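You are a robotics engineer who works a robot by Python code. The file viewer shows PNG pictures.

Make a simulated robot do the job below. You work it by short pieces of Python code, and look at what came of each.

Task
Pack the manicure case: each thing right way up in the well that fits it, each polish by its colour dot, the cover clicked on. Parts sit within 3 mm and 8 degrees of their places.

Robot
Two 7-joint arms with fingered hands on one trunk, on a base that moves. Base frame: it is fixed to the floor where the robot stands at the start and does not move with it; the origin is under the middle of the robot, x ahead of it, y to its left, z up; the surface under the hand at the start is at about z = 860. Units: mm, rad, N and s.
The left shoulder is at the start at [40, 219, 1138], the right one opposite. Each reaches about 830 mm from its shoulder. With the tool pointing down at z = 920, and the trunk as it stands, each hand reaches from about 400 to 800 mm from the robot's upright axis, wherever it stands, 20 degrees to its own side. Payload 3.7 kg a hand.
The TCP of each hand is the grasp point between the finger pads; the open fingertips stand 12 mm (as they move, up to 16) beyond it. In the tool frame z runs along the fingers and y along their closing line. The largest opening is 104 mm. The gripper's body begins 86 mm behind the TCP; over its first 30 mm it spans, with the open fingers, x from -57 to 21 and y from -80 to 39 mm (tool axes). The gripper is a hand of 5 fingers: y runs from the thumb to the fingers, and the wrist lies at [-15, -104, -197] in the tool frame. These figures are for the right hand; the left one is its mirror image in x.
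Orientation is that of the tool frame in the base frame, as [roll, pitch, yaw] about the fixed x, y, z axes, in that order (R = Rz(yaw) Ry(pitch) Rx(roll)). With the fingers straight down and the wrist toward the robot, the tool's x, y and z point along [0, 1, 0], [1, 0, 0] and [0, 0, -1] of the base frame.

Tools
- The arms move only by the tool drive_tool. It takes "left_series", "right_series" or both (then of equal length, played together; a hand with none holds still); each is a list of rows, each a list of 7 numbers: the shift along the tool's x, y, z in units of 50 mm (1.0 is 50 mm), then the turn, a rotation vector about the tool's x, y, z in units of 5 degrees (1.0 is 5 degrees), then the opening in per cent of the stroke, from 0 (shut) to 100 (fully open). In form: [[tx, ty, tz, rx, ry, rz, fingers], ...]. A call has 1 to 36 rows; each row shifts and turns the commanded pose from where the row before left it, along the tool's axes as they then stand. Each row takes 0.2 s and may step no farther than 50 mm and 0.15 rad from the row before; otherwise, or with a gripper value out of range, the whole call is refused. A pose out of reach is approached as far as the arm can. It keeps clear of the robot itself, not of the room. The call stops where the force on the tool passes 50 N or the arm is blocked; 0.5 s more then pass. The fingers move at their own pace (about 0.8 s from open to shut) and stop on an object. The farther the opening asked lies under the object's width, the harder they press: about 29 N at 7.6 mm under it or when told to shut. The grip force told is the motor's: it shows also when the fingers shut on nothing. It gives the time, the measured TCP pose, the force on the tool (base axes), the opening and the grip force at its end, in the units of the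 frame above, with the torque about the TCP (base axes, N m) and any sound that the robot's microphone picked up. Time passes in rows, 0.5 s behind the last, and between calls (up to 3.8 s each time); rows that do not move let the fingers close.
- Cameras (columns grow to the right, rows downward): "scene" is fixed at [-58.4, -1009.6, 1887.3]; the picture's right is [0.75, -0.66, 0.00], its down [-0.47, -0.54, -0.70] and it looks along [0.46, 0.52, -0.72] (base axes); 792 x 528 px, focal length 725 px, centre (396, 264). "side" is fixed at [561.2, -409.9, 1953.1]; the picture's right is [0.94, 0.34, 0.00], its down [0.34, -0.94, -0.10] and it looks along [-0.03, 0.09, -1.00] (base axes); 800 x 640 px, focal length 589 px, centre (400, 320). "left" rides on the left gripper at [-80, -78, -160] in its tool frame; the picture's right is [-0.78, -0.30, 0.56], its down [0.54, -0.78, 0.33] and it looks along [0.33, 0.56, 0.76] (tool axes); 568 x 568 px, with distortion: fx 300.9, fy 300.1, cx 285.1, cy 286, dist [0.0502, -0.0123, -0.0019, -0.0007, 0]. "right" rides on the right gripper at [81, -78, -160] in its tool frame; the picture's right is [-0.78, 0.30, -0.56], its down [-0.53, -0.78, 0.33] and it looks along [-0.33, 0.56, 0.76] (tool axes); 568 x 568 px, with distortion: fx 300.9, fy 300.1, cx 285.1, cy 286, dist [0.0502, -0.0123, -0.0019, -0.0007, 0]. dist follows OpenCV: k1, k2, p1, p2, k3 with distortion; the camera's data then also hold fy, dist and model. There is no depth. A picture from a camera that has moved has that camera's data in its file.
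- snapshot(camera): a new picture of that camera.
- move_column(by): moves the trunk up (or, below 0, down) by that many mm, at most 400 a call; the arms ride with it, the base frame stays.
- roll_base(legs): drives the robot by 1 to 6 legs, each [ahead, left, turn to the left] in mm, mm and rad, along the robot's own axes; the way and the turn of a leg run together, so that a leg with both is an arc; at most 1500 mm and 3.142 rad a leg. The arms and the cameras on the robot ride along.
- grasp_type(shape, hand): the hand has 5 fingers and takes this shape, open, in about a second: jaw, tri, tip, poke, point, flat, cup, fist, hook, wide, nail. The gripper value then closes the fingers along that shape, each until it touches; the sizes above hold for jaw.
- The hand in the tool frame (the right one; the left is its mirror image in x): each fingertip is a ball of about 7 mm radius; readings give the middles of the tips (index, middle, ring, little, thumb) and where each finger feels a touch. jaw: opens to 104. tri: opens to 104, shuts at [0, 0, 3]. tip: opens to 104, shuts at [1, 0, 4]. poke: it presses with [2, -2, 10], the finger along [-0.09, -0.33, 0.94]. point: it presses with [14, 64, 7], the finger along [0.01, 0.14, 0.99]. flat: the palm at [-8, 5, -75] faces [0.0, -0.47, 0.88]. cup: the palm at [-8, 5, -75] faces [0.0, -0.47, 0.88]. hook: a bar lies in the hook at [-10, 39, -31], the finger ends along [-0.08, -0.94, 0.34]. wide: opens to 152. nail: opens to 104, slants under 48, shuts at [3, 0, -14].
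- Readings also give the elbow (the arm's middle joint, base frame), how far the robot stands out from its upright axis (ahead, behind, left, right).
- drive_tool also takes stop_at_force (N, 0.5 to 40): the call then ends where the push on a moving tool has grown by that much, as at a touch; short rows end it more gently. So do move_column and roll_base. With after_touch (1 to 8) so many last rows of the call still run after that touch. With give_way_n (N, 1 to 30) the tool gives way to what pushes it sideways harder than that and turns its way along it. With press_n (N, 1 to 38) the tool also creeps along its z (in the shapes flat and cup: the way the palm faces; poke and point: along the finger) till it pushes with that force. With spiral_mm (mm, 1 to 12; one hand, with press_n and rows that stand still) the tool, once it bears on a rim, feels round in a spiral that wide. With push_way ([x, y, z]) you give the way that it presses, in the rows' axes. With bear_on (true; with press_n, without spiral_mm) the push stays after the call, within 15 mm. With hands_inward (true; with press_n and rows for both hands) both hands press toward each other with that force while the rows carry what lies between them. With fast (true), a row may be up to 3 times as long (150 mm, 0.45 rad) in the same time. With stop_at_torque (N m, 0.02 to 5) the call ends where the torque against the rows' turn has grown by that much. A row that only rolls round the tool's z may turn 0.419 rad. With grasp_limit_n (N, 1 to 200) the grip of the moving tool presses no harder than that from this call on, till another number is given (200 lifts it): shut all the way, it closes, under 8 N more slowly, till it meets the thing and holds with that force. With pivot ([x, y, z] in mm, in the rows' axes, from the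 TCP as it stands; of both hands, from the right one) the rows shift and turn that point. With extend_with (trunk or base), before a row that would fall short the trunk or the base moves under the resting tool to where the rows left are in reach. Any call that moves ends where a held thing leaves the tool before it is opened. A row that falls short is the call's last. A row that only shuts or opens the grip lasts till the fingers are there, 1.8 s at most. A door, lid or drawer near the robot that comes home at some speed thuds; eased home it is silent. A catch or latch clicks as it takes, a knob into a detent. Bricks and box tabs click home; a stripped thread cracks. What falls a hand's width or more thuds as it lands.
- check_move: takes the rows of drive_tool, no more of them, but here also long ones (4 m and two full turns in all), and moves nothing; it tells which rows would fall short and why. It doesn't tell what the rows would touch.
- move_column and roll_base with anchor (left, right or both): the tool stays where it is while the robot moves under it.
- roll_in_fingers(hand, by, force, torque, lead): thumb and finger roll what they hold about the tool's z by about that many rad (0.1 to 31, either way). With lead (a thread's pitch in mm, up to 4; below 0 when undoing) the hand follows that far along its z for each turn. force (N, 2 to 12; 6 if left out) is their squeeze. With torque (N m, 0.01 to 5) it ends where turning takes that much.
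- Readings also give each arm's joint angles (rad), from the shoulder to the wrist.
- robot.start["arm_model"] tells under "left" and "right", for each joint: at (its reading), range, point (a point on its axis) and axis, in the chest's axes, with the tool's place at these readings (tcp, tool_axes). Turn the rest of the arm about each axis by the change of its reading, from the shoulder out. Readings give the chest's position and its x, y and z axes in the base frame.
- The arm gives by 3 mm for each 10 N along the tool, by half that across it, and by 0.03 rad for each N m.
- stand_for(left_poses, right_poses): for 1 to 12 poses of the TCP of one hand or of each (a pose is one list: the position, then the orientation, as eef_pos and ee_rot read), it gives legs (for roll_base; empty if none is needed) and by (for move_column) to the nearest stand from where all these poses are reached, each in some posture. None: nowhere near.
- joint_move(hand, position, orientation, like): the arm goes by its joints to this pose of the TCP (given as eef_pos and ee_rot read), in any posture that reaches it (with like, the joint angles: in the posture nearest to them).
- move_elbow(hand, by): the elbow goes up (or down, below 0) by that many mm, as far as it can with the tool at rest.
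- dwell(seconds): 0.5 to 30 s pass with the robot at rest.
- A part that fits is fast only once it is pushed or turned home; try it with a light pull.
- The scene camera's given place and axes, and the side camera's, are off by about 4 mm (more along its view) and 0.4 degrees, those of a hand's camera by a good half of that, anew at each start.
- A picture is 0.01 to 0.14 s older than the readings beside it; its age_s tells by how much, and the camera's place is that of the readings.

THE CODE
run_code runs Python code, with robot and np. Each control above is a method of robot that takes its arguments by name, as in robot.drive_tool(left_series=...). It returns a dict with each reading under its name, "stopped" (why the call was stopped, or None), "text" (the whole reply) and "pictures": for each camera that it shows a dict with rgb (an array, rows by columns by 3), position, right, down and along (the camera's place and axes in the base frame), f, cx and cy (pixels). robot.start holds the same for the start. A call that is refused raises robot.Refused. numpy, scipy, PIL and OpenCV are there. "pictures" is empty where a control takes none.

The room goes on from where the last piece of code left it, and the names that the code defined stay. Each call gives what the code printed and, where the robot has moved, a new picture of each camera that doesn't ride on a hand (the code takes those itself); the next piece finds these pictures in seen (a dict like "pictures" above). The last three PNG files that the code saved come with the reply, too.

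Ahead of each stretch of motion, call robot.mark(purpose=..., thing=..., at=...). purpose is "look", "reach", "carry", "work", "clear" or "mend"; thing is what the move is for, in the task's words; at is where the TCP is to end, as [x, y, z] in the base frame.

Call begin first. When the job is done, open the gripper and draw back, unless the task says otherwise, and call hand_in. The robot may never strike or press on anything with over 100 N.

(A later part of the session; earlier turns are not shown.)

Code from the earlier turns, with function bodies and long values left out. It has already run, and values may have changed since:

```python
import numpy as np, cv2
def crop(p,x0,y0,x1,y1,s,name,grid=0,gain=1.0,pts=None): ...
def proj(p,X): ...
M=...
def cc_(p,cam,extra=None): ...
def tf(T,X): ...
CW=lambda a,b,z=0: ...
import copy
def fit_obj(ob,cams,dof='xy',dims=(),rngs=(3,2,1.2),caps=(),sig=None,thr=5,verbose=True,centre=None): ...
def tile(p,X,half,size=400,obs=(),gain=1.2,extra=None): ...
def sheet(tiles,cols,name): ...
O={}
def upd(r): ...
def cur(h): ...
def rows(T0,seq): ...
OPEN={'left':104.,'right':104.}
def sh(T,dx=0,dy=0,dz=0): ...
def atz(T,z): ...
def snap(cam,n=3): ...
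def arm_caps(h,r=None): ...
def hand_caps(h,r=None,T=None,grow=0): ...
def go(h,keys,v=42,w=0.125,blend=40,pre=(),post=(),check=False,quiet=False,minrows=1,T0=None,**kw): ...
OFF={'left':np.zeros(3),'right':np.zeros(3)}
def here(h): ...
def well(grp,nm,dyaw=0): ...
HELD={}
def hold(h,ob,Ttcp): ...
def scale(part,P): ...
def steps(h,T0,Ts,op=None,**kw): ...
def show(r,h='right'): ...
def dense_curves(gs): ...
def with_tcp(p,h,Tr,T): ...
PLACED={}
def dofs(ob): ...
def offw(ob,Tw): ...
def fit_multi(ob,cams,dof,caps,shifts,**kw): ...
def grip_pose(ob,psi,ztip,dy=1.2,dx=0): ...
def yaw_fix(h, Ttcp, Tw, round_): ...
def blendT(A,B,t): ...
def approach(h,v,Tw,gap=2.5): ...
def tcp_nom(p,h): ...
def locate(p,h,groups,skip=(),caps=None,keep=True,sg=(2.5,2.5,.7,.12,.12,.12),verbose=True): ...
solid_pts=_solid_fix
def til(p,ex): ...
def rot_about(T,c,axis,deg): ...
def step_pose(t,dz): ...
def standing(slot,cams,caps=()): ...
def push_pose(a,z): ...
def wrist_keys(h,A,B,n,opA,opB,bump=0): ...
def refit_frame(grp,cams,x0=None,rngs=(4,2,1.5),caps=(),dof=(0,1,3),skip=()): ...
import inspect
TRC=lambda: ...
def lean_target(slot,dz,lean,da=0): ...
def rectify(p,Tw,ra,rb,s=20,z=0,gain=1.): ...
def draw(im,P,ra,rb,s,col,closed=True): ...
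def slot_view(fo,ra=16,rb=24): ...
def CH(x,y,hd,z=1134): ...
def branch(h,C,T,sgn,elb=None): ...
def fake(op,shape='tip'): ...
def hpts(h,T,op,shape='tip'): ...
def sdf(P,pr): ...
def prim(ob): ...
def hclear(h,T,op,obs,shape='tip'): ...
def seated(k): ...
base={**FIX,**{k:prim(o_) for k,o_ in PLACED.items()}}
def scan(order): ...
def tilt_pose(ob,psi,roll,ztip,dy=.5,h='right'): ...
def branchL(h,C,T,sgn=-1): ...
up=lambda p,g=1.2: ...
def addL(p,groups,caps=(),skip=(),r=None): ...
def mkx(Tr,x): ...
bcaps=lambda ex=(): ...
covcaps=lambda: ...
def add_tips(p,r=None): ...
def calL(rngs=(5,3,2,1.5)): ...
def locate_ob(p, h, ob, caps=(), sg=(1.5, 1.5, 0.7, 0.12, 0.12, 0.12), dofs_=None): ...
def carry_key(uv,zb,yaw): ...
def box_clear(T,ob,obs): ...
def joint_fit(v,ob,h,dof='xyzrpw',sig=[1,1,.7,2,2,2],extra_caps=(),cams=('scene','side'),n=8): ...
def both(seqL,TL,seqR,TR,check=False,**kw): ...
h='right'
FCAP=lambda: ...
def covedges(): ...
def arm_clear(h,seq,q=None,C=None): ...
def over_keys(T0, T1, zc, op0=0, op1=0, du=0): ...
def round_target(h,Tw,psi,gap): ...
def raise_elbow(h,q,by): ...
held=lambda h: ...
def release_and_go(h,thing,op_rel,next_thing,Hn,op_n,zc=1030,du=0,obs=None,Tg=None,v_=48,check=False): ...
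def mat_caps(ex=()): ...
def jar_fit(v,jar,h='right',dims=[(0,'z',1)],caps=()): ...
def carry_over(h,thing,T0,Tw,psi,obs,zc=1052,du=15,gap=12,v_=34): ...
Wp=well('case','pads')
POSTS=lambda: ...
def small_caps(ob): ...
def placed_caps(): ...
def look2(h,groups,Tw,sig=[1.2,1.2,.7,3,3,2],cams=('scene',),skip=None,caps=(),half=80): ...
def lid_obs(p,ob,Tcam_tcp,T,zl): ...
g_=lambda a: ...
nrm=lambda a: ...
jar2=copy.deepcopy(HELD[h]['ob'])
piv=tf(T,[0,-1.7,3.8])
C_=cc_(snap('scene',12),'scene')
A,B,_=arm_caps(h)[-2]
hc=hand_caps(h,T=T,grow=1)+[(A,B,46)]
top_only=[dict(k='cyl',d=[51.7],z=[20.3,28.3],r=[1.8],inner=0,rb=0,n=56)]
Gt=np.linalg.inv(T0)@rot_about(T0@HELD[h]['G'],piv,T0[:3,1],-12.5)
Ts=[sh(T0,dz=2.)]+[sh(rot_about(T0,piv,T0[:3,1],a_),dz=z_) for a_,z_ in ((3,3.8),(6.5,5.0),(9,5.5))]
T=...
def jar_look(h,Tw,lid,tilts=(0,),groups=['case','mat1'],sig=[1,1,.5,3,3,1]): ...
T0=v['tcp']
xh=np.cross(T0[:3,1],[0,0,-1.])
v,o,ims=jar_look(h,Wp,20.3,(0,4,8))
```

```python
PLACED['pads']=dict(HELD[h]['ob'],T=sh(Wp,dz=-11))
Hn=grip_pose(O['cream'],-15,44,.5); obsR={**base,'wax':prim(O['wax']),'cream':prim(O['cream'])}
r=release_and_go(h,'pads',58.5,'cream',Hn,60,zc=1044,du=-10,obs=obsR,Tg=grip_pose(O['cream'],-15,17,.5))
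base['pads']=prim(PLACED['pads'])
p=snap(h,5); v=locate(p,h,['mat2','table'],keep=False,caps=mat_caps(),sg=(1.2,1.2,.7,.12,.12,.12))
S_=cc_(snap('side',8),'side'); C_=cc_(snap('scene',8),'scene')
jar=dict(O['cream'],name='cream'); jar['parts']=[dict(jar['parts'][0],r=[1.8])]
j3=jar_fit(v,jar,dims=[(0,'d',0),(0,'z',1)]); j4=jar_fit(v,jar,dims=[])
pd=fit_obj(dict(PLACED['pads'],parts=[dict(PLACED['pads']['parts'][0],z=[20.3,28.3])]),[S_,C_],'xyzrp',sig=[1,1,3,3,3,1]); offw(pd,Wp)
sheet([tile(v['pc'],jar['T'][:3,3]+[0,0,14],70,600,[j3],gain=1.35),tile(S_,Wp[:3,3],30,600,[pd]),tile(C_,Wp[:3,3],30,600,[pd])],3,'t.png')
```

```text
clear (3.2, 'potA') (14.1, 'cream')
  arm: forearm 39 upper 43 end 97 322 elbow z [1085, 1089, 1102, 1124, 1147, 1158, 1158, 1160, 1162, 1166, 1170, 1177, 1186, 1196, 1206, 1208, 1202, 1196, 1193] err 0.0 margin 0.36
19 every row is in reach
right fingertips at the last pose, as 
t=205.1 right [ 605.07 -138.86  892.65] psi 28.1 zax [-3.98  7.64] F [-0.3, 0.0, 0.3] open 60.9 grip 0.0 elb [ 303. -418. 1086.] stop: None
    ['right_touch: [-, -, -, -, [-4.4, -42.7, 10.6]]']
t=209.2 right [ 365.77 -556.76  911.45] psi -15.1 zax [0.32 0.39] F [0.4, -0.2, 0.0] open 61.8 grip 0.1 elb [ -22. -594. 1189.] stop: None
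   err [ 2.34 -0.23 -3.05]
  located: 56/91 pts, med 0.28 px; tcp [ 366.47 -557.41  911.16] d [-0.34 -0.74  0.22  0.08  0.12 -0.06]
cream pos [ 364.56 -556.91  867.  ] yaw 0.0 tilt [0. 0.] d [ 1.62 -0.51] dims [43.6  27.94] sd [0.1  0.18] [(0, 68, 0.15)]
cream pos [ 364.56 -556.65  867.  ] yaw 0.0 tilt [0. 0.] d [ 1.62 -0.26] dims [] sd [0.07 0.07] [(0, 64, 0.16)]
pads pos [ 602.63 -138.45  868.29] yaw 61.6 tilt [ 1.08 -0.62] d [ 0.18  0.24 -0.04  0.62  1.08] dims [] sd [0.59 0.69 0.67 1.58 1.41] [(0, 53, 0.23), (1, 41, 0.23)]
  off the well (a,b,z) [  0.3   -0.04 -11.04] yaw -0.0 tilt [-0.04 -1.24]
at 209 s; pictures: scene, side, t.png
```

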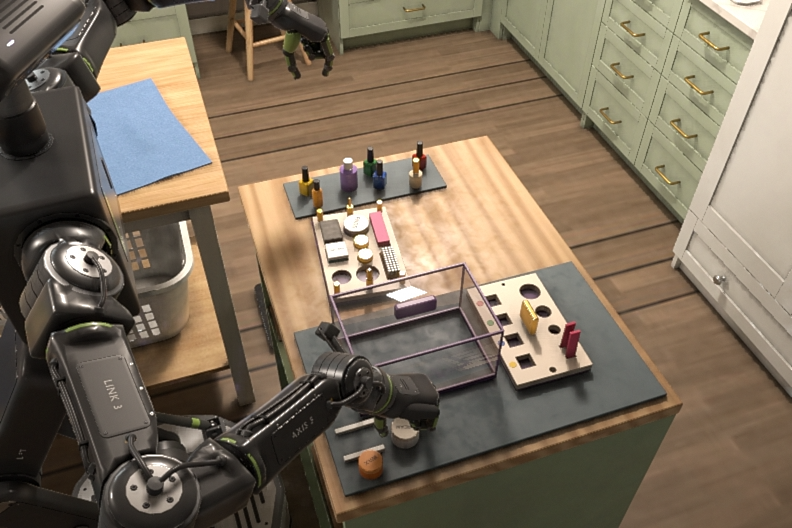

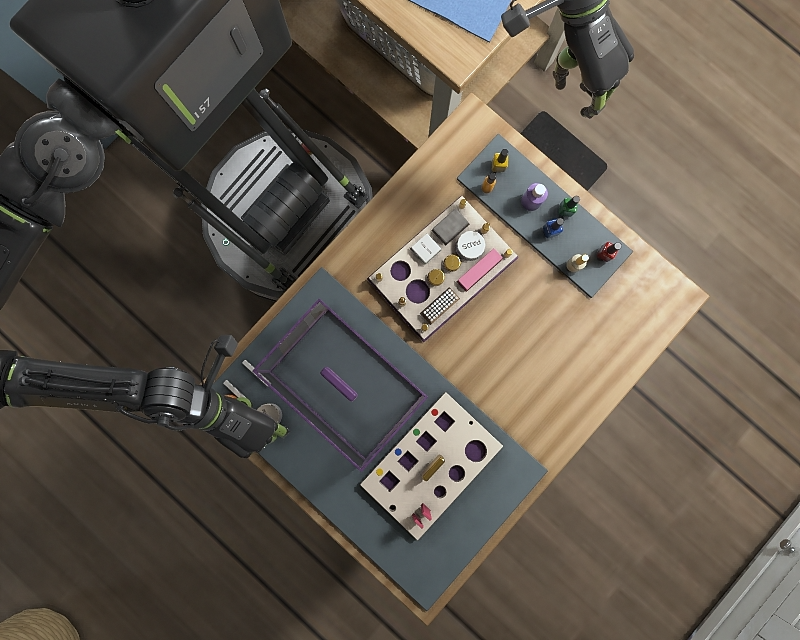

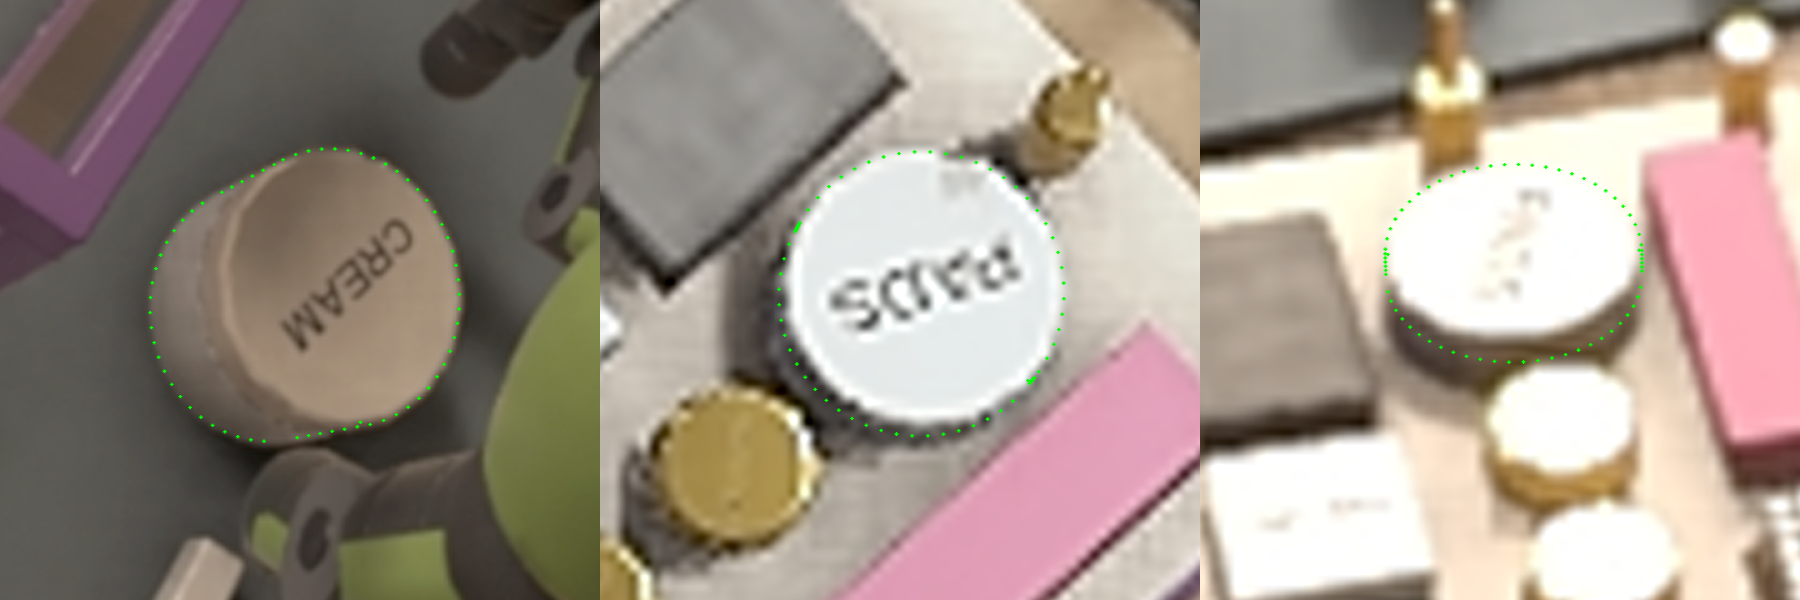

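```python
def grab2(h,thing,p,ob,psi,ztip,op,force,caps=(),dy=.5,half=80,v_=25,mk=None):
    mk=mk or (lambda o:grip_pose(o,psi,ztip,dy)); Tp=mk(ob); robot.mark(purpose='reach',thing=thing,at=list(map(float,Tp[:3,3])))
    v=locate_ob(p,h,ob,caps); r=go(h,[(sh(Tp,dz=1.5),op)],v=v_,T0=v['tcp'],quiet=True)
    v1=locate_ob(snap(h,4),h,ob,caps); print('  to go',(Tp-v1['tcp'])[:3,3])
    r=upd(robot.drive_tool(**{h+'_series':rows(v1['tcp'],[(Tp,op),(Tp,op),(Tp,0)])},grasp_limit_n=force)); OPEN[h]=0; show(r,h)
    p=snap(h,5); T=blendT(tcp_nom(p,h),cur(h),.4); Tk=here(h); T[:2,3]=Tk[:2,3]; T[2,3]=.7*T[2,3]+.3*Tp[2,3]; OFF[h]=T[:3,3]-cur(h)[:3,3]
    v2=dict(p=p,tcp=T,pc=with_tcp(p,h,tcp_nom(p,h),T))
    o2=fit_multi(ob,[v2['pc']],dofs(ob),hand_caps(h,T=T,grow=1)+list(caps),[s_*T[:3,1] for s_ in (0,1.5,-1.5)]); hold(h,o2,T)
    ts=[t for t in (r.get(h+'_touch') or []) if t is not None]
    if ts: print('  touches in its frame',(tf(T,np.array(ts))-o2['T'][:3,3]).round(1).tolist())
    return v2,o2,tile(v2['pc'],o2['T'][:3,3]+[0,0,ztip*.7],half,900,[o2],gain=1.35)
jar=dict(jar,T=O['cream']['T'],parts=[dict(jar['parts'][0],d=[43.5],z=[0,28.1])])
v2,o2,im=grab2(h,'cream',p,jar,-15,16.8,58,5); sheet([im],1,'t.png')
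print([(ps_,*hclear(h,round_target(h,well('case','cream'),ps_,-7),50,base)) for ps_ in range(12,29,2)])
```

```text
tcp by thing [ 364.79 -556.93  911.14] off [-1.21  0.97 -0.26] n 68
  tcp by thing [ 362.03 -557.54  888.27] off [-1.37 -0.24 -1.13] n 54
  to go [ 1.4   1.01 -0.97]
t=212.6 right [ 363.63 -556.54  886.27] psi -15.0 zax [-0.28 -0.04] F [0.4, 0.5, 0.3] open 37.9 grip 4.8 elb [ -16. -596. 1181.] stop: None
    ['right_mean force: [0.07, 0.11, 0.16]', 'right_touch: [[-1.3, 20.7, 4.6], -, -, -, [1.4, -22.6, 4.4]]']
  cream: 36/41 med 0.19 pos [ 362.25 -557.77  867.  ] yaw 0.0 moved [-0.69 -1.37  0.  ] 0.0 deg tilt [0. 0.]
  in hand [-1.52 -0.93 20.61]
  touches in its frame [[21.0, -5.4, 15.9], [-20.1, 8.4, 16.3]]
[(12, 1.5, 'brush'), (14, 2.3, 'brush'), (16, 3.1, 'brush'), (18, 2.1, 'potB'), (20, 0.9, 'potB'), (22, -0.3, 'potB'), (24, -1.5, 'potB'), (26, -2.6, 'potB'), (28, -3.6, 'potB')]
at 213 s; pictures: scene, side, t.png
```

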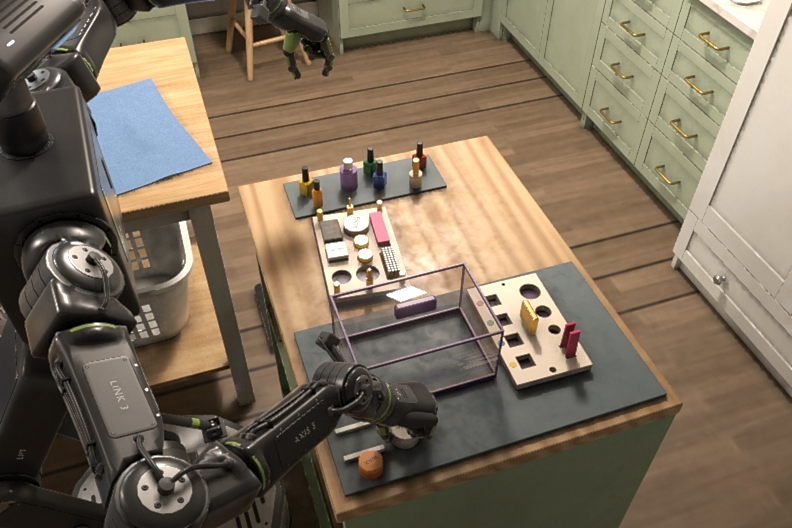

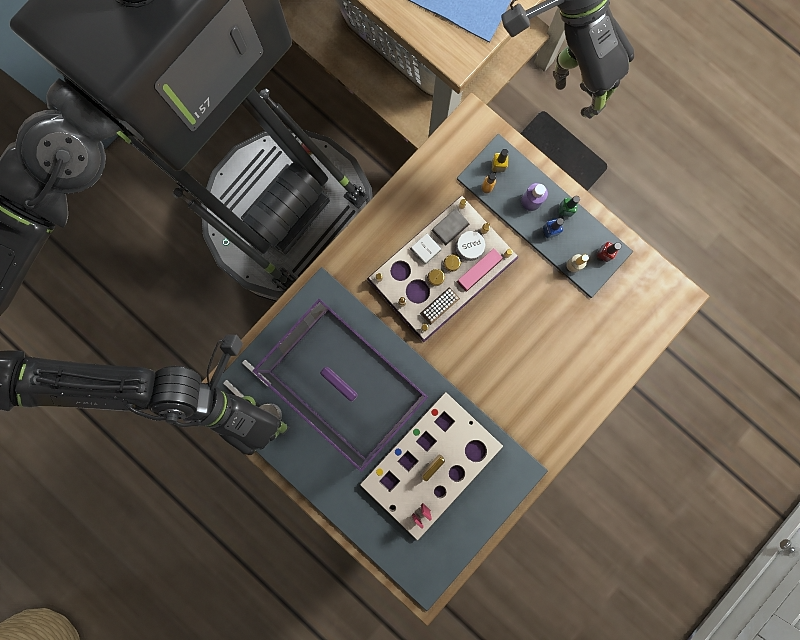

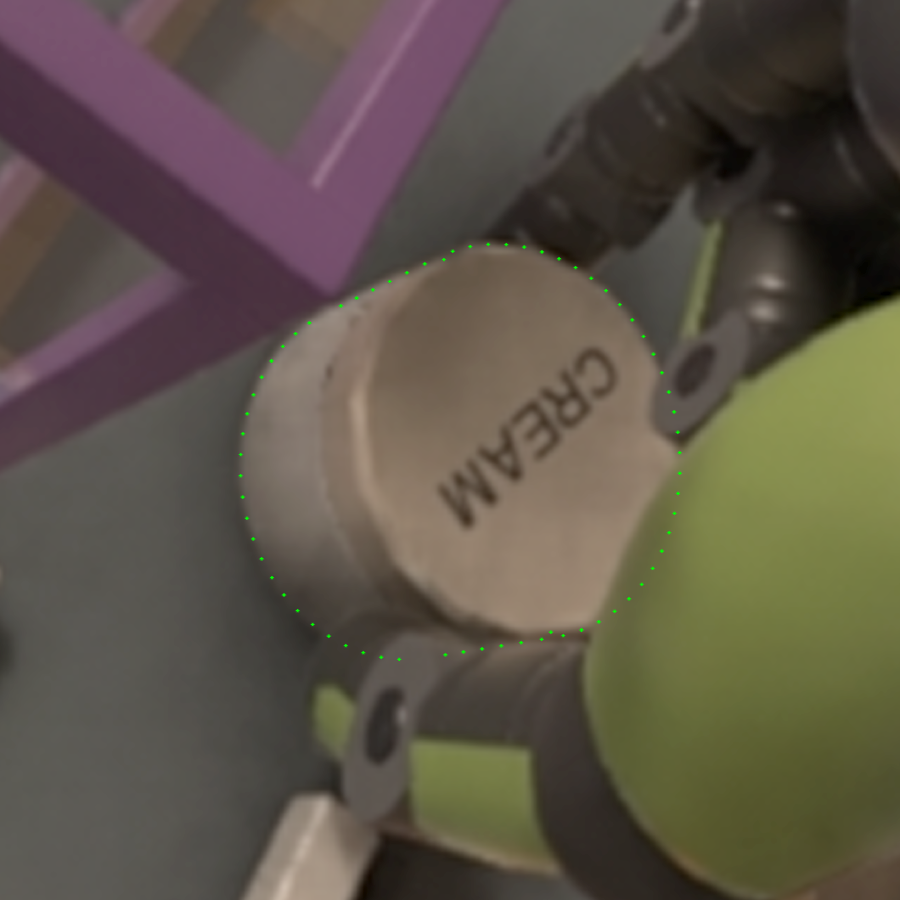

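```python
Wp=well('case','cream'); pg=v2['p']
im=carry_over(h,'cream',v2['tcp'],Wp,16,{**base,'wax':prim(O['wax'])},du=-25)
def compare(pa,pb,c,hw=60):
    c=np.asarray(c).astype(int); A_=crop(pa,c[0]-hw,c[1]-hw,c[0]+hw,c[1]+hw,300/hw,None,0,1.5); B_=crop(pb,c[0]-hw,c[1]-hw,c[0]+hw,c[1]+hw,300/hw,None,0,1.5)
    return [A_,B_,np.dstack([nrm(A_),nrm(B_),nrm(B_)])]
if im is not None:
    v,o,ims=jar_look(h,Wp,20.1,(-2,0,2)); sheet(ims,2,'t.png'); sheet(compare(pg,v['p'],proj(v['pc'],o['T'][:3,3]+[0,0,14])),3,'t2.png')
```

```text
21 rows; elbow z [1184 1190 1199 1205 1208 1206 1199 1191 1183 1176 1169 1164 1160 1158 1156 1147 1131 1115 1100 1091 1088] err 0.0 margin [1.65 0.93 1.26 0.3  1.6  0.59 2.24] end elbow [ 238.95 -501.41 1088.08]
  arm: forearm 54 upper 73 end 54 73 elbow z [1184, 1190, 1199, 1205, 1208, 1206, 1199, 1191, 1183, 1176, 1169, 1164, 1160, 1158, 1156, 1147, 1131, 1115, 1100, 1091, 1088] err 0.0 margin 0.30
(22.9, 'chandle') (10.3, 'pinthick') (5.8, 'potB')
t=218.0 right [ 536.33 -250.64  913.41] psi 15.9 zax [0.2  0.06] F [0.2, 0.7, -0.4] open 39.3 grip 4.9 elb [ 241. -508. 1097.] stop: None
    ['right_touch: [[0.1, 19.8, 3.9], -, -, -, [0.6, -22.7, 2.0]]']
    rows 21 err [-3.72 -1.6   1.47] [ 0.06 -0.2  -0.12]
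  located: 120/143 pts, med 0.12 px; tcp [ 536.45 -249.17  913.05] d [ 0.15  0.45 -0.13 -0.04 -0.01 -0.01]
  cream: 36/42 med 0.24 pos [ 535.74 -250.54  892.65] yaw 30.8 moved [-0.29  0.28  0.22] -0.0 deg tilt [-0.37 -0.28]
  off the well (a,b,z) [-1.63  3.47 13.32] yaw -30.8 tilt [-0.43  0.19]
[-1.17 -1.13 20.39] [-1.52 -0.93 20.61]
  located: 175/205 pts, med 0.12 px; tcp [ 536.42 -249.18  913.12] d [ 0.13  0.43 -0.06 -0.04  0.   -0.02]
  start -2: 46/67 bottom x 1.8 y -3.3 z 13.4 tilt x -2.1 y -1.4 G [-0.64 -0.84 20.42]
  start +0: 48/69 bottom x 1.7 y -3.4 z 13.3 tilt x -1.9 y -1.3 G [-0.73 -0.87 20.44]
  start +2: 46/67 bottom x 1.4 y -3.5 z 13.3 tilt x -1.2 y -0.8 G [-1.01 -1.03 20.47]
at 218 s; pictures: scene, side, t.png, t2.png
```

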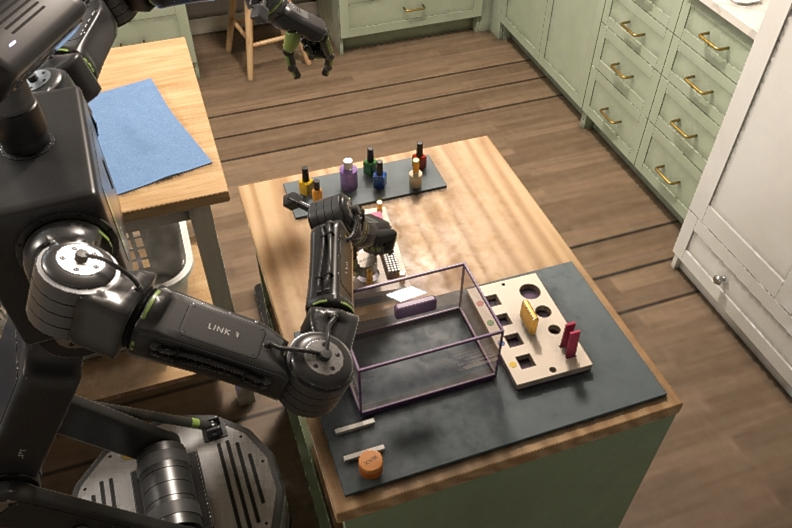

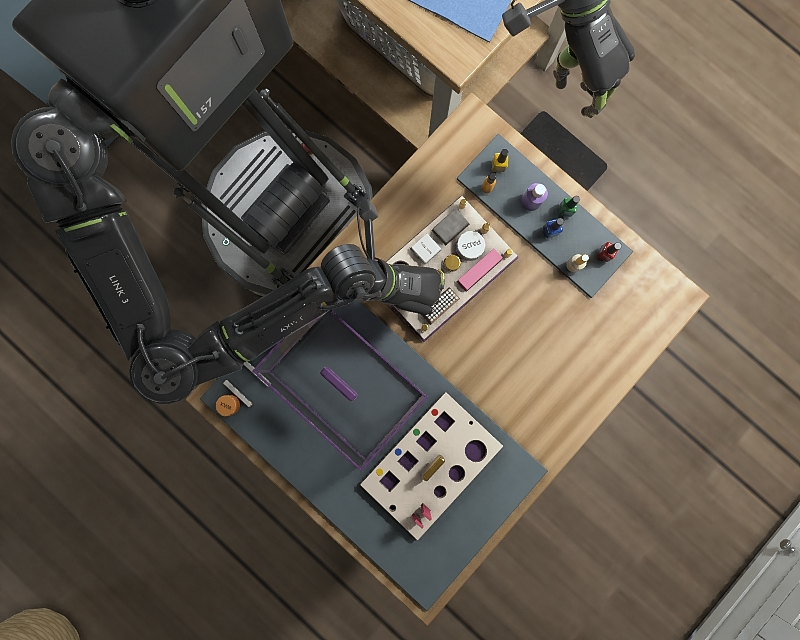

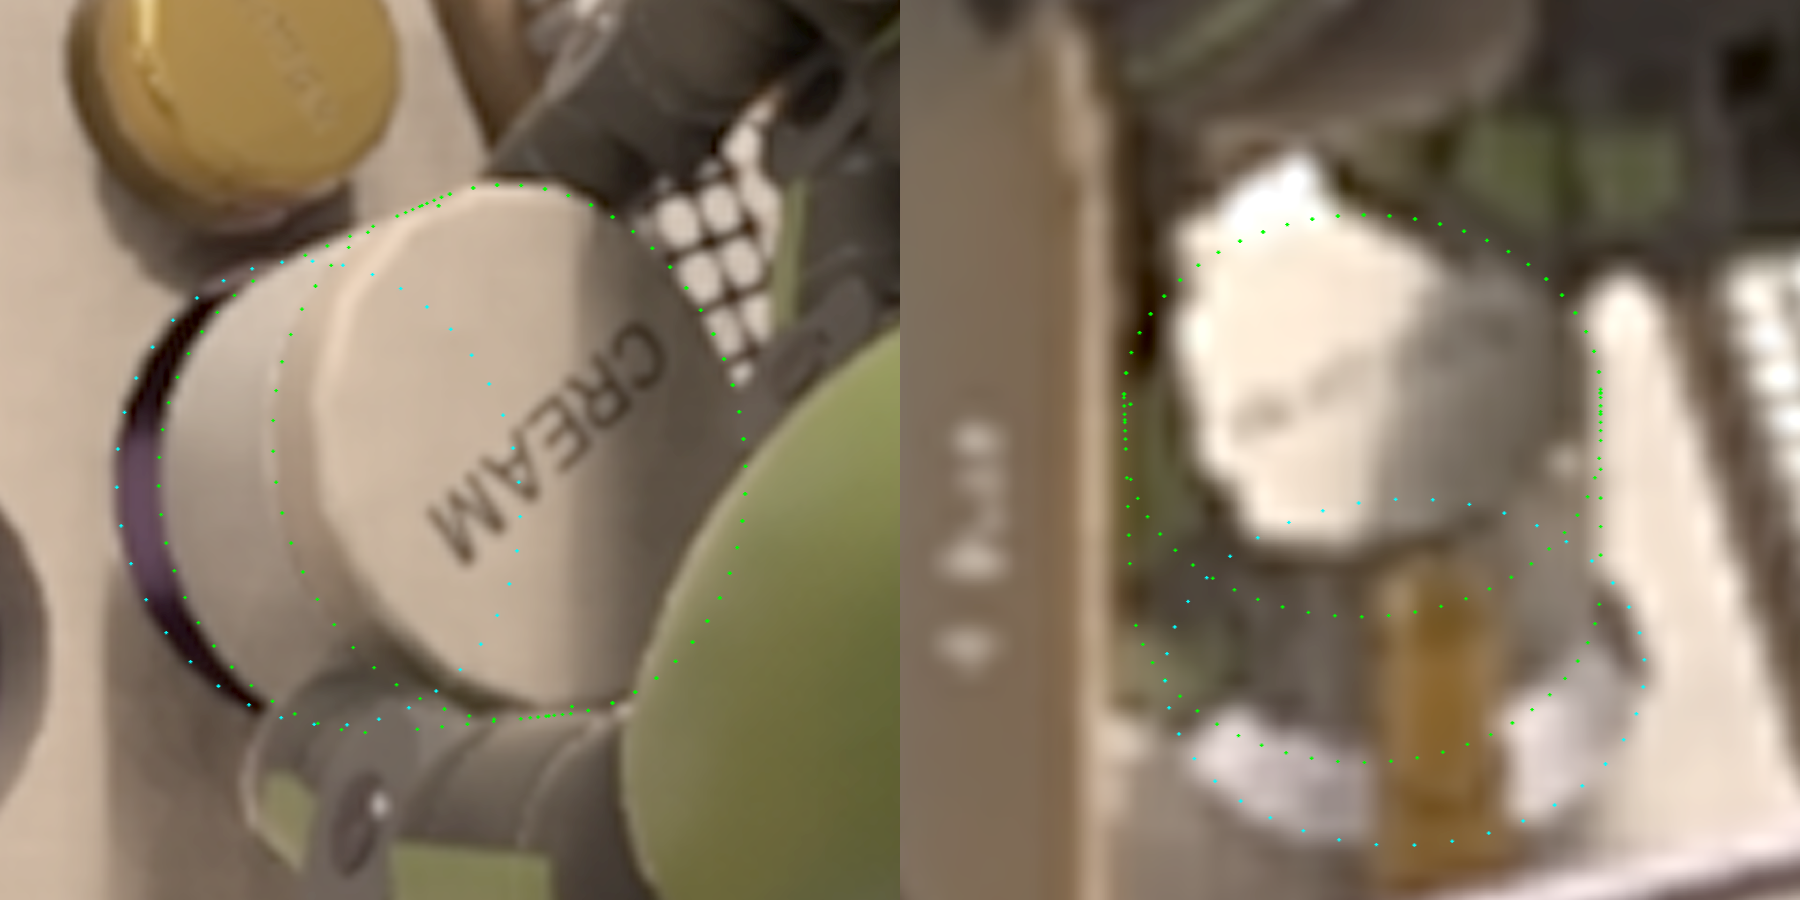

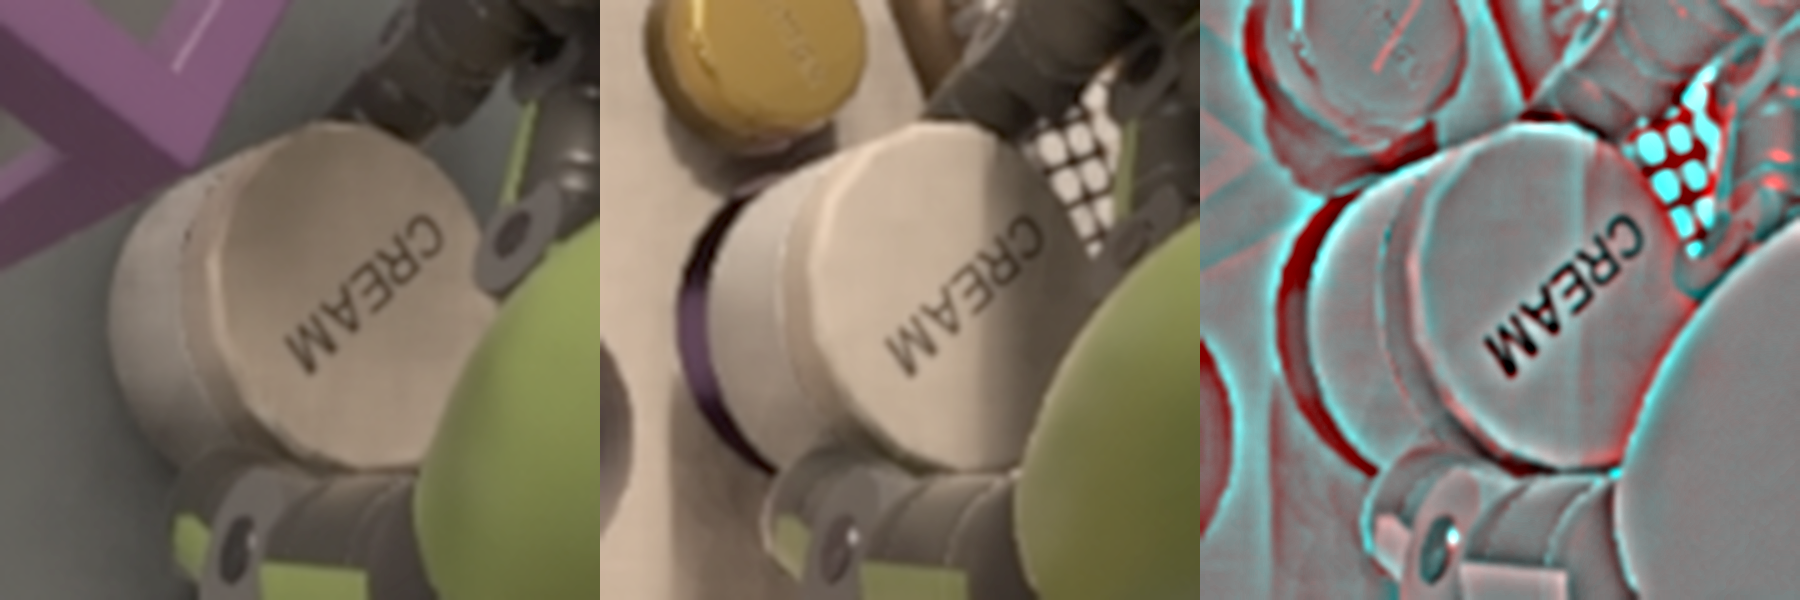

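```python
def insert2(h,v,Tw,depth,force=3,xb=.2):
    rd=HELD[h]['ob']['parts'][0]['k']=='cyl'; T0=v['tcp']; xh=np.cross(T0[:3,1],[0,0,-1.]); T=yaw_fix(h,T0,sh(Tw,*(xh*xb+[0,0,-depth])),rd); z0=T0[2,3]; n=int(np.ceil((z0-1-T[2,3])/3))
    r=steps(h,T0,[atz(T,z0-.3),atz(T,z0-.9)]+[atz(T,z) for z in np.linspace(z0-.9,T[2,3],n+1)[1:]],stop_at_force=force)
    d=depth-(here(h)[2,3]-T[2,3]); print('   depth %.1f of %.1f'%(d,depth)); return r,d
def loc_case(h,groups=['case','mat1'],caps=()):
    ob=HELD[h]['ob']; T=here(h)@HELD[h]['G']; d=ob['parts'][0]['d'][0]; z1=max(q['z'][1] for q in ob['parts'])
    v=locate(snap(h,6),h,groups,[('case.'+{'potA':'p1','potB':'p2'}.get(k,k)) for k in PLACED],caps=[(T[:3,3]+[0,0,10],T[:3,3]+[0,0,z1-8],d*.56)]+placed_caps()+bcaps()+list(caps),keep=False); return v
HELD[h]['G'][:3,3]=[-1.25,-1.0,20.45]
r=approach(h,v,Wp,gap=3.)
v=loc_case(h); offw(dict(T=v['tcp']@HELD[h]['G']),Wp)
im0=tile(v['pc'],Wp[:3,3]+[0,0,14],60,600,[dict(HELD[h]['ob'],T=v['tcp']@HELD[h]['G'])],gain=1.5)
r,d=insert2(h,v,Wp,6.0)
v=loc_case(h); offw(dict(T=v['tcp']@HELD[h]['G']),Wp)
sheet(compare(pg,v['p'],proj(v['pc'],tf(v['tcp'],[0,0,5]))),3,'t.png')
```

```text
t=218.8 right [ 543.22 -248.18  901.52] psi 15.9 zax [0.09 0.02] F [-0.1, -0.2, -0.1] open 39.3 grip 5.0 elb [ 238. -503. 1090.] stop: None
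    ['right_touch: [[-0.1, 20.1, 4.1], -, -, -, [0.7, -23.2, 3.0]]']
  located: 169/207 pts, med 0.13 px; tcp [ 542.06 -248.36  902.53] d [-0.98 -0.21  1.19  0.07 -0.06 -0.05]
  off the well (a,b,z) [ 1.77 -1.21  2.75] yaw -30.8 tilt [-0.38  0.12]
t=220.3 right [ 539.36 -249.16  892.13] psi 15.9 zax [0.09 0.02] F [0.1, -0.7, -0.1] open 39.3 grip 4.5 elb [ 239. -509. 1088.] stop: None
    ['right_touch: [[0.9, 20.2, 4.0], -, -, -, [1.0, -22.5, 2.5]]']
   depth 7.6 of 6.0
  located: 166/193 pts, med 0.12 px; tcp [ 540.95 -248.79  893.02] d [-0.08  0.62 -0.57  0.02 -0.03 -0.01]
  off the well (a,b,z) [ 0.86 -0.44 -6.76] yaw -30.8 tilt [-0.38  0.14]
at 220 s; pictures: scene, side, t.png
```

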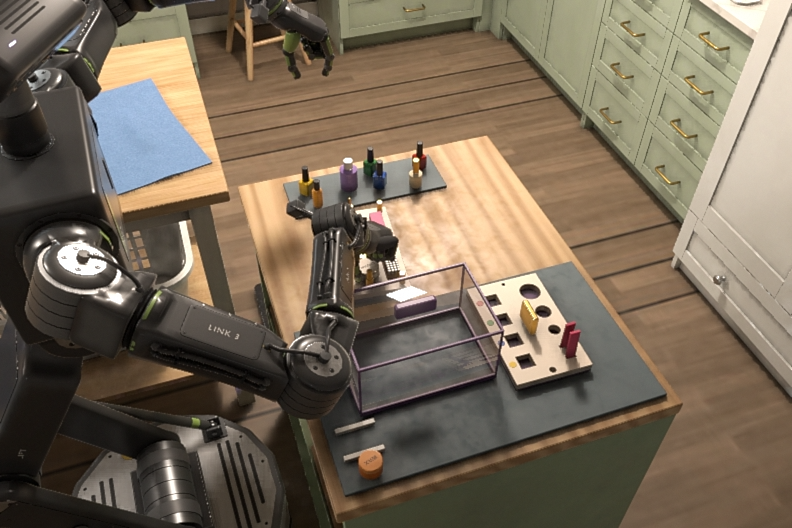

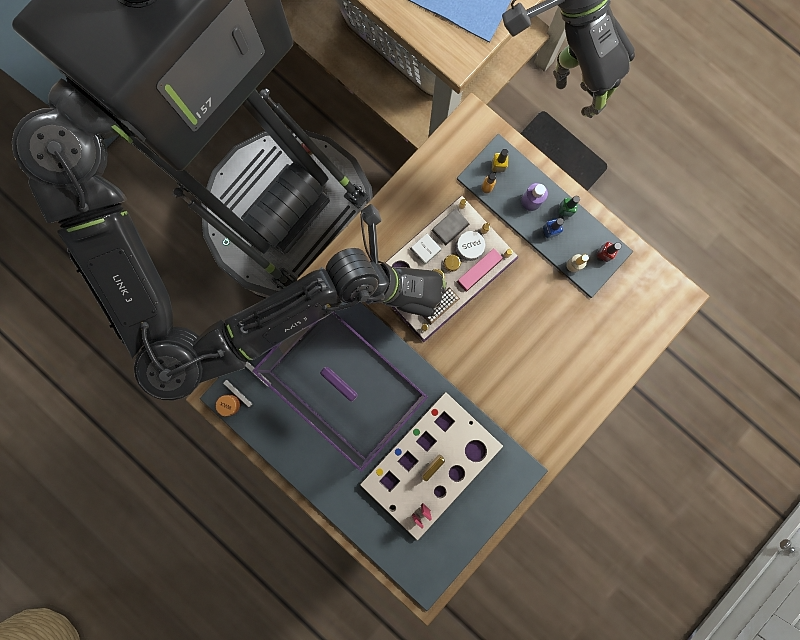

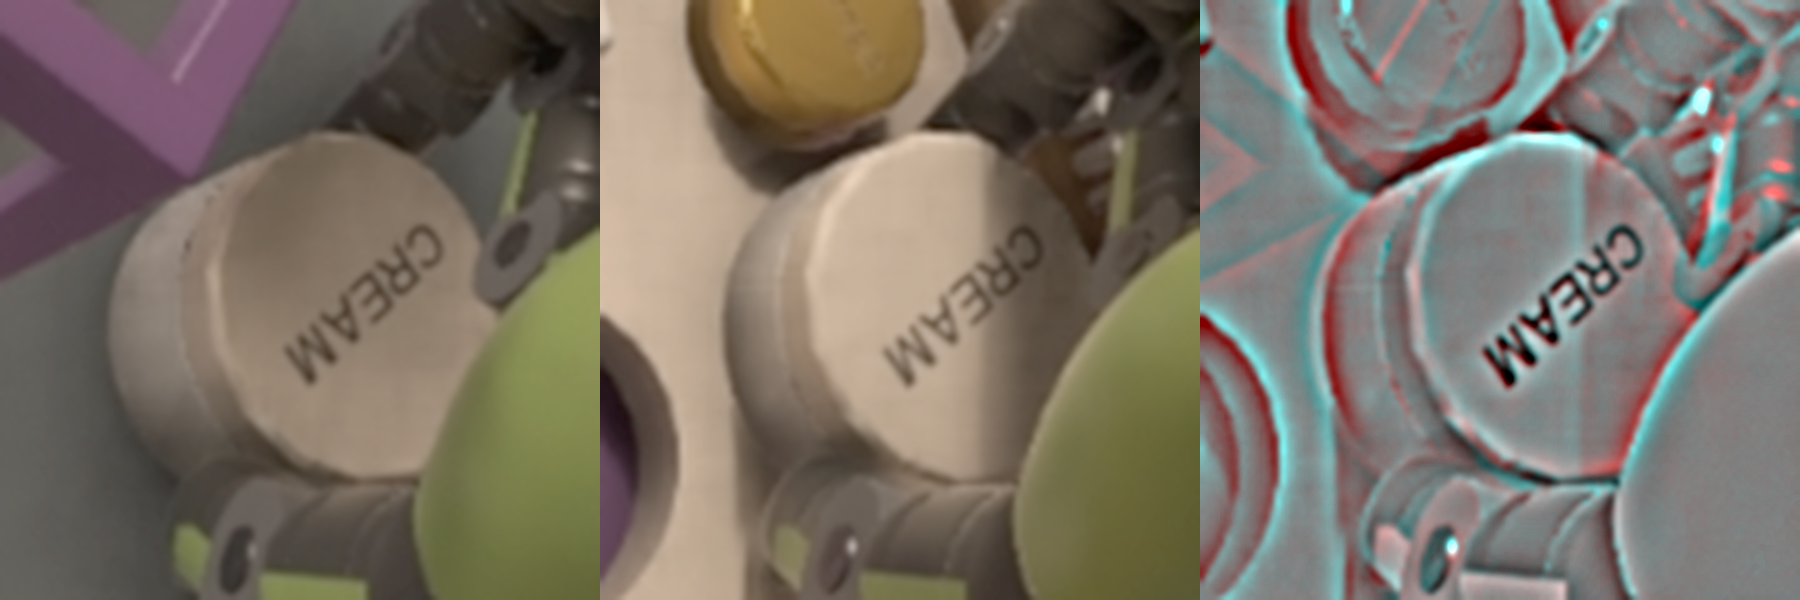

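```python
PLACED['cream']=dict(HELD[h]['ob'],T=sh(Wp,dz=-11))
Hn=grip_pose(O['wax'],-14,45,.5); obsR={**base,'wax':prim(O['wax'])}
r=release_and_go(h,'cream',50,'wax',Hn,53,zc=1030,du=0,obs=obsR,Tg=grip_pose(O['wax'],-14,17,.5),check=True)
```

```text
clear (2.4, 'brush') (14.7, 'wax')
  arm: forearm 42 upper 71 end 149 341 elbow z [1086, 1090, 1103, 1124, 1146, 1154, 1158, 1164, 1172, 1185, 1201, 1220, 1239, 1249, 1244, 1238, 1235] err 0.0 margin 0.21
17 every row is in reach
right fingertips at the last pose, as
at 220 s; pictures: scene, side
```

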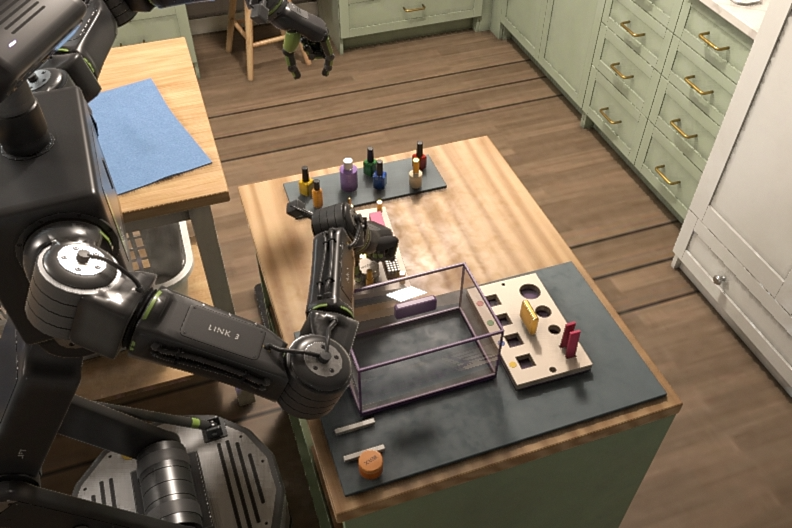

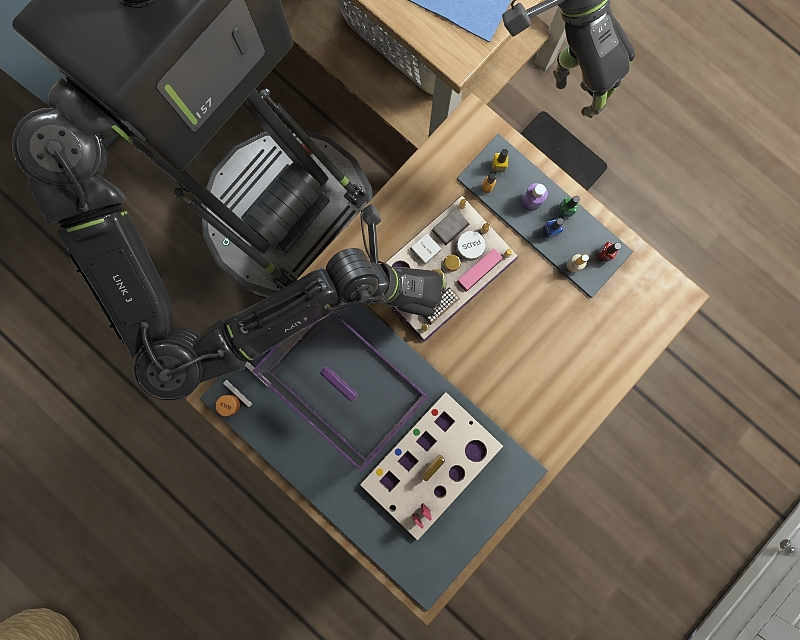

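```python
r=release_and_go(h,'cream',49.5,'wax',Hn,53,zc=1034,du=0,obs=obsR,Tg=grip_pose(O['wax'],-14,17,.5))
base['cream']=prim(PLACED['cream'])
p=snap(h,5); v=locate(p,h,['mat2','table'],keep=False,caps=mat_caps(),sg=(1.2,1.2,.7,.12,.12,.12))
S_=cc_(snap('side',8),'side'); C_=cc_(snap('scene',8),'scene')
jar=dict(O['wax'],name='wax'); jar['parts']=[dict(jar['parts'][0],r=[1.8])]
j3=jar_fit(v,jar,dims=[(0,'d',0),(0,'z',1)]); j4=jar_fit(v,jar,dims=[])
pd=fit_obj(dict(PLACED['cream'],parts=[dict(PLACED['cream']['parts'][0],z=[20.3,28.1])]),[S_,C_],'xyzrp',sig=[1,1,3,3,3,1]); offw(pd,Wp)
sheet([tile(v['pc'],jar['T'][:3,3]+[0,0,14],90,600,[j3],gain=1.35),tile(S_,Wp[:3,3],30,600,[pd]),tile(C_,Wp[:3,3],30,600,[pd])],3,'t.png')
```

```text
clear (2.6, 'brush') (14.7, 'wax')
  arm: forearm 42 upper 71 end 149 341 elbow z [1086, 1090, 1103, 1125, 1147, 1156, 1159, 1165, 1174, 1186, 1202, 1221, 1239, 1249, 1244, 1238, 1235] err 0.0 margin 0.21
17 every row is in reach
right fingertips at the last pose, as 
t=221.6 right [ 542.25 -249.39  893.92] psi 15.9 zax [0.2  0.06] F [1.0, 0.0, -0.5] open 49.1 grip 0.1 elb [ 237. -505. 1088.] stop: None
t=225.8 right [ 289.35 -566.89  917.62] psi -13.7 zax [ 0.26 -0.06] F [0.1, -1.3, -0.2] open 52.4 grip 0.0 elb [ -85. -573. 1234.] stop: None
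   err [ 2.43 -3.09  2.12]
  located: 94/117 pts, med 0.22 px; tcp [ 288.84 -568.97  915.17] d [-0.25  0.05  0.03 -0.04 -0.05  0.01]
wax pos [ 286.58 -564.96  867.  ] yaw 0.0 tilt [0. 0.] d [ 0.15 -1.28] dims [37.22 25.11] sd [0.1  0.17] [(0, 67, 0.11)]
wax pos [ 285.77 -563.35  867.  ] yaw 0.0 tilt [0. 0.] d [-0.66  0.32] dims [] sd [0.08 0.09] [(0, 57, 0.23)]
cream pos [ 540.44 -250.4   867.5 ] yaw 61.6 tilt [-0.1   2.22] d [ 0.86  0.35 -0.83 -2.22 -0.1 ] dims [] sd [0.57 0.53 0.45 1.25 1.38] [(0, 64, 0.22), (1, 47, 0.2)]
  off the well (a,b,z) [  0.72  -0.59 -11.83] yaw -0.0 tilt [1.91 1.14]
at 226 s; pictures: scene, side, t.png
```

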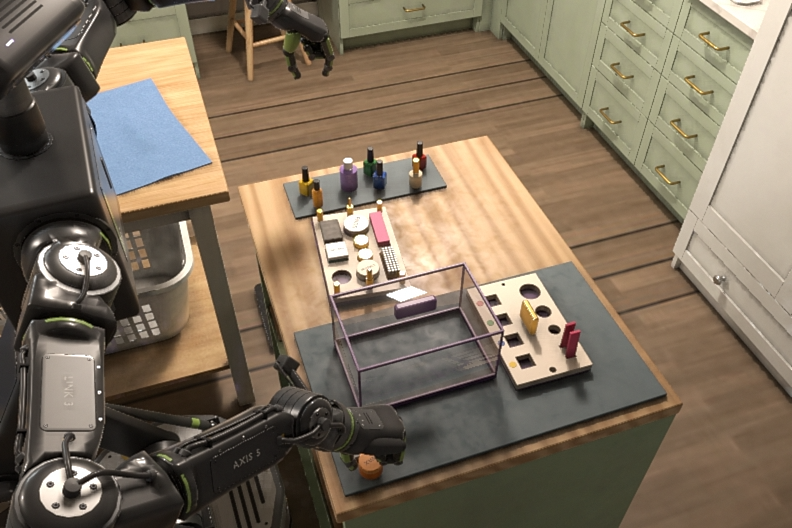

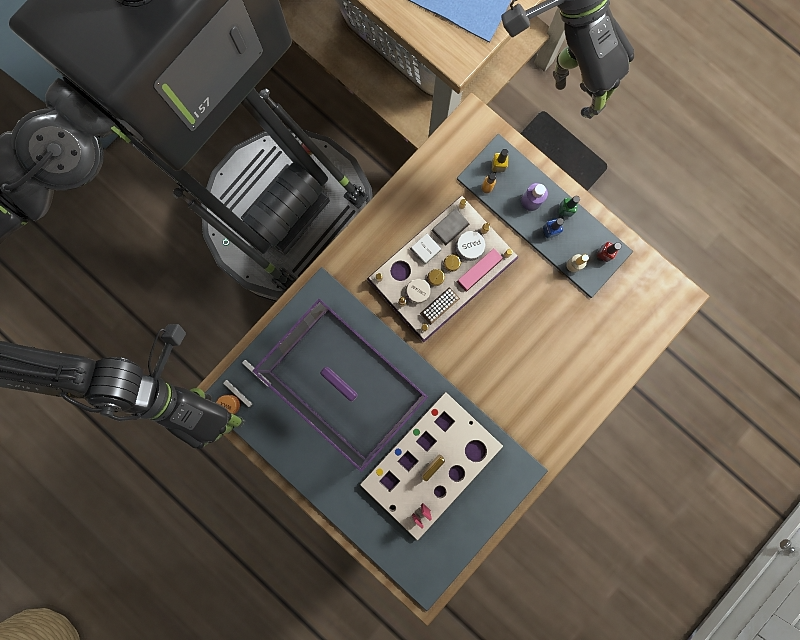

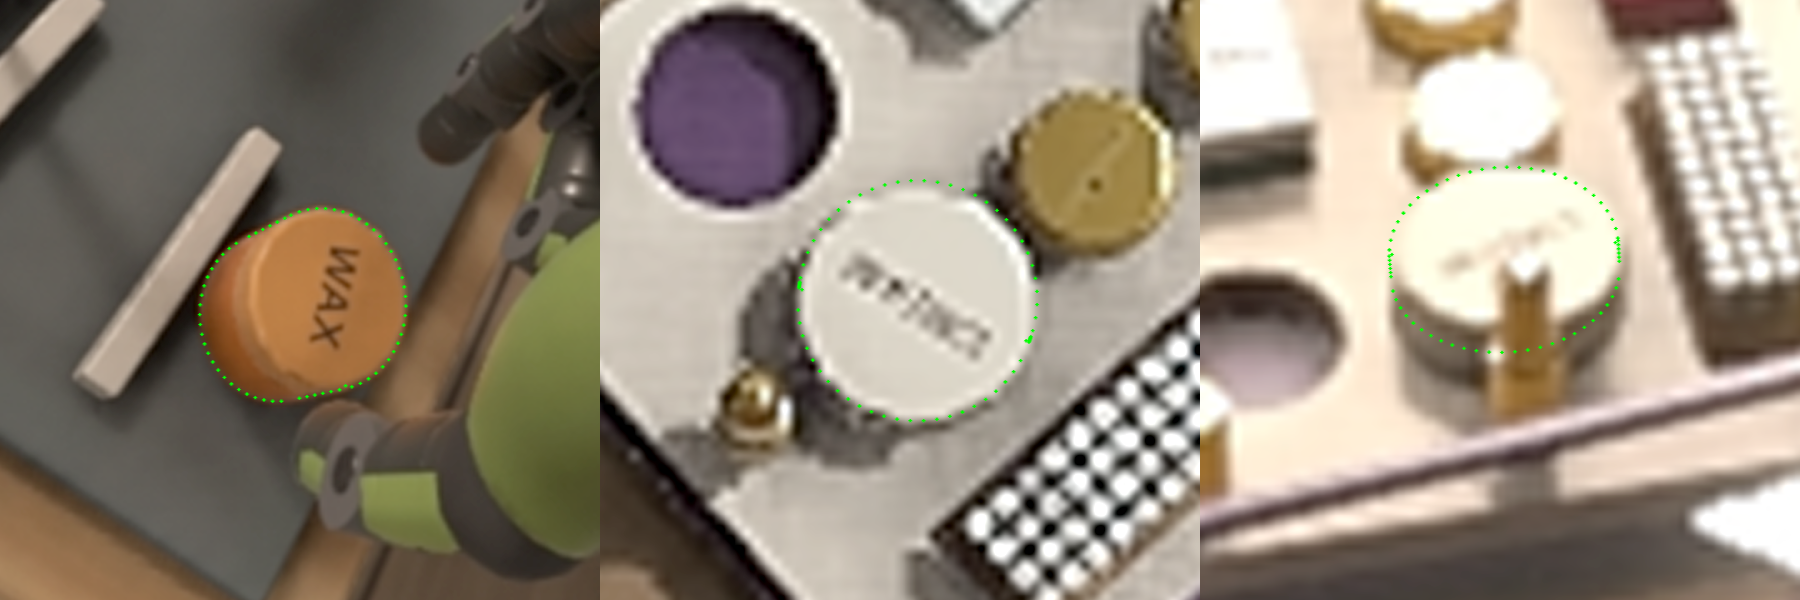

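```python
print(M['case.wax'],M['case.cream'],M['case.pads'],M['case.p2'])
j5=jar_fit(v,dict(jar,parts=[dict(jar['parts'][0],d=[36.8],z=[0,26.])]),dims=[(0,'z',1)])
jar=dict(jar,T=j5['T'],parts=[dict(jar['parts'][0],d=[36.8],z=[0,26.])])
v2,o2,im=grab2(h,'wax',p,jar,-14,15.8,51,4.5); sheet([im],1,'t.png')
print([(ps_,*hclear(h,round_target(h,well('case','wax'),ps_,-6),43,base)) for ps_ in range(8,25,2)])
```

```text
[-64.31  47.26  37.88] [-66.23  -2.96  44.78] [62.25 -5.02 53.15] [-24.15  -5.99  30.96]
wax pos [ 286.51 -564.7   867.  ] yaw 0.0 tilt [0. 0.] d [ 0.08 -1.02] dims [25.84] sd [0.08 0.09] [(0, 68, 0.15)]
  tcp by thing [ 288.83 -568.94  915.34] off [-1.37 -0.64 -0.46] n 68
  tcp by thing [ 287.16 -563.74  888.29] off [-1.34  0.16 -0.01] n 58
  to go [-0.16 -1.08 -1.99]
t=228.7 right [ 286.66 -565.24  886.59] psi -13.9 zax [-0.14 -0.2 ] F [0.2, -0.6, -0.4] open 33.2 grip 4.4 elb [ -73. -575. 1225.] stop: None
    ['right_mean force: [-0.13, -0.1, 0.07]', 'right_touch: [[-0.4, 17.5, 4.2], -, -, -, [-0.2, -20.2, 2.3]]']
  wax: 44/45 med 0.11 pos [ 285.97 -565.54  867.  ] yaw 0.0 moved [-0.55 -0.84  0.  ] 0.0 deg tilt [0. 0.]
  in hand [-0.38 -0.58 19.56]
  touches in its frame [[17.6, -4.3, 15.3], [-19.0, 4.9, 17.3]]
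[(8, 1.9, 'pinthick'), (10, 3.0, 'pinthick'), (12, 4.2, 'pinthick'), (14, 5.4, 'pinthick'), (16, 6.0, 'post-103+62'), (18, 4.9, 'post-103+62'), (20, 3.8, 'post-103+62'), (22, 2.7, 'post-103+62'), (24, 1.6, 'post-103+62')]
at 229 s; pictures: scene, side, t.png
```

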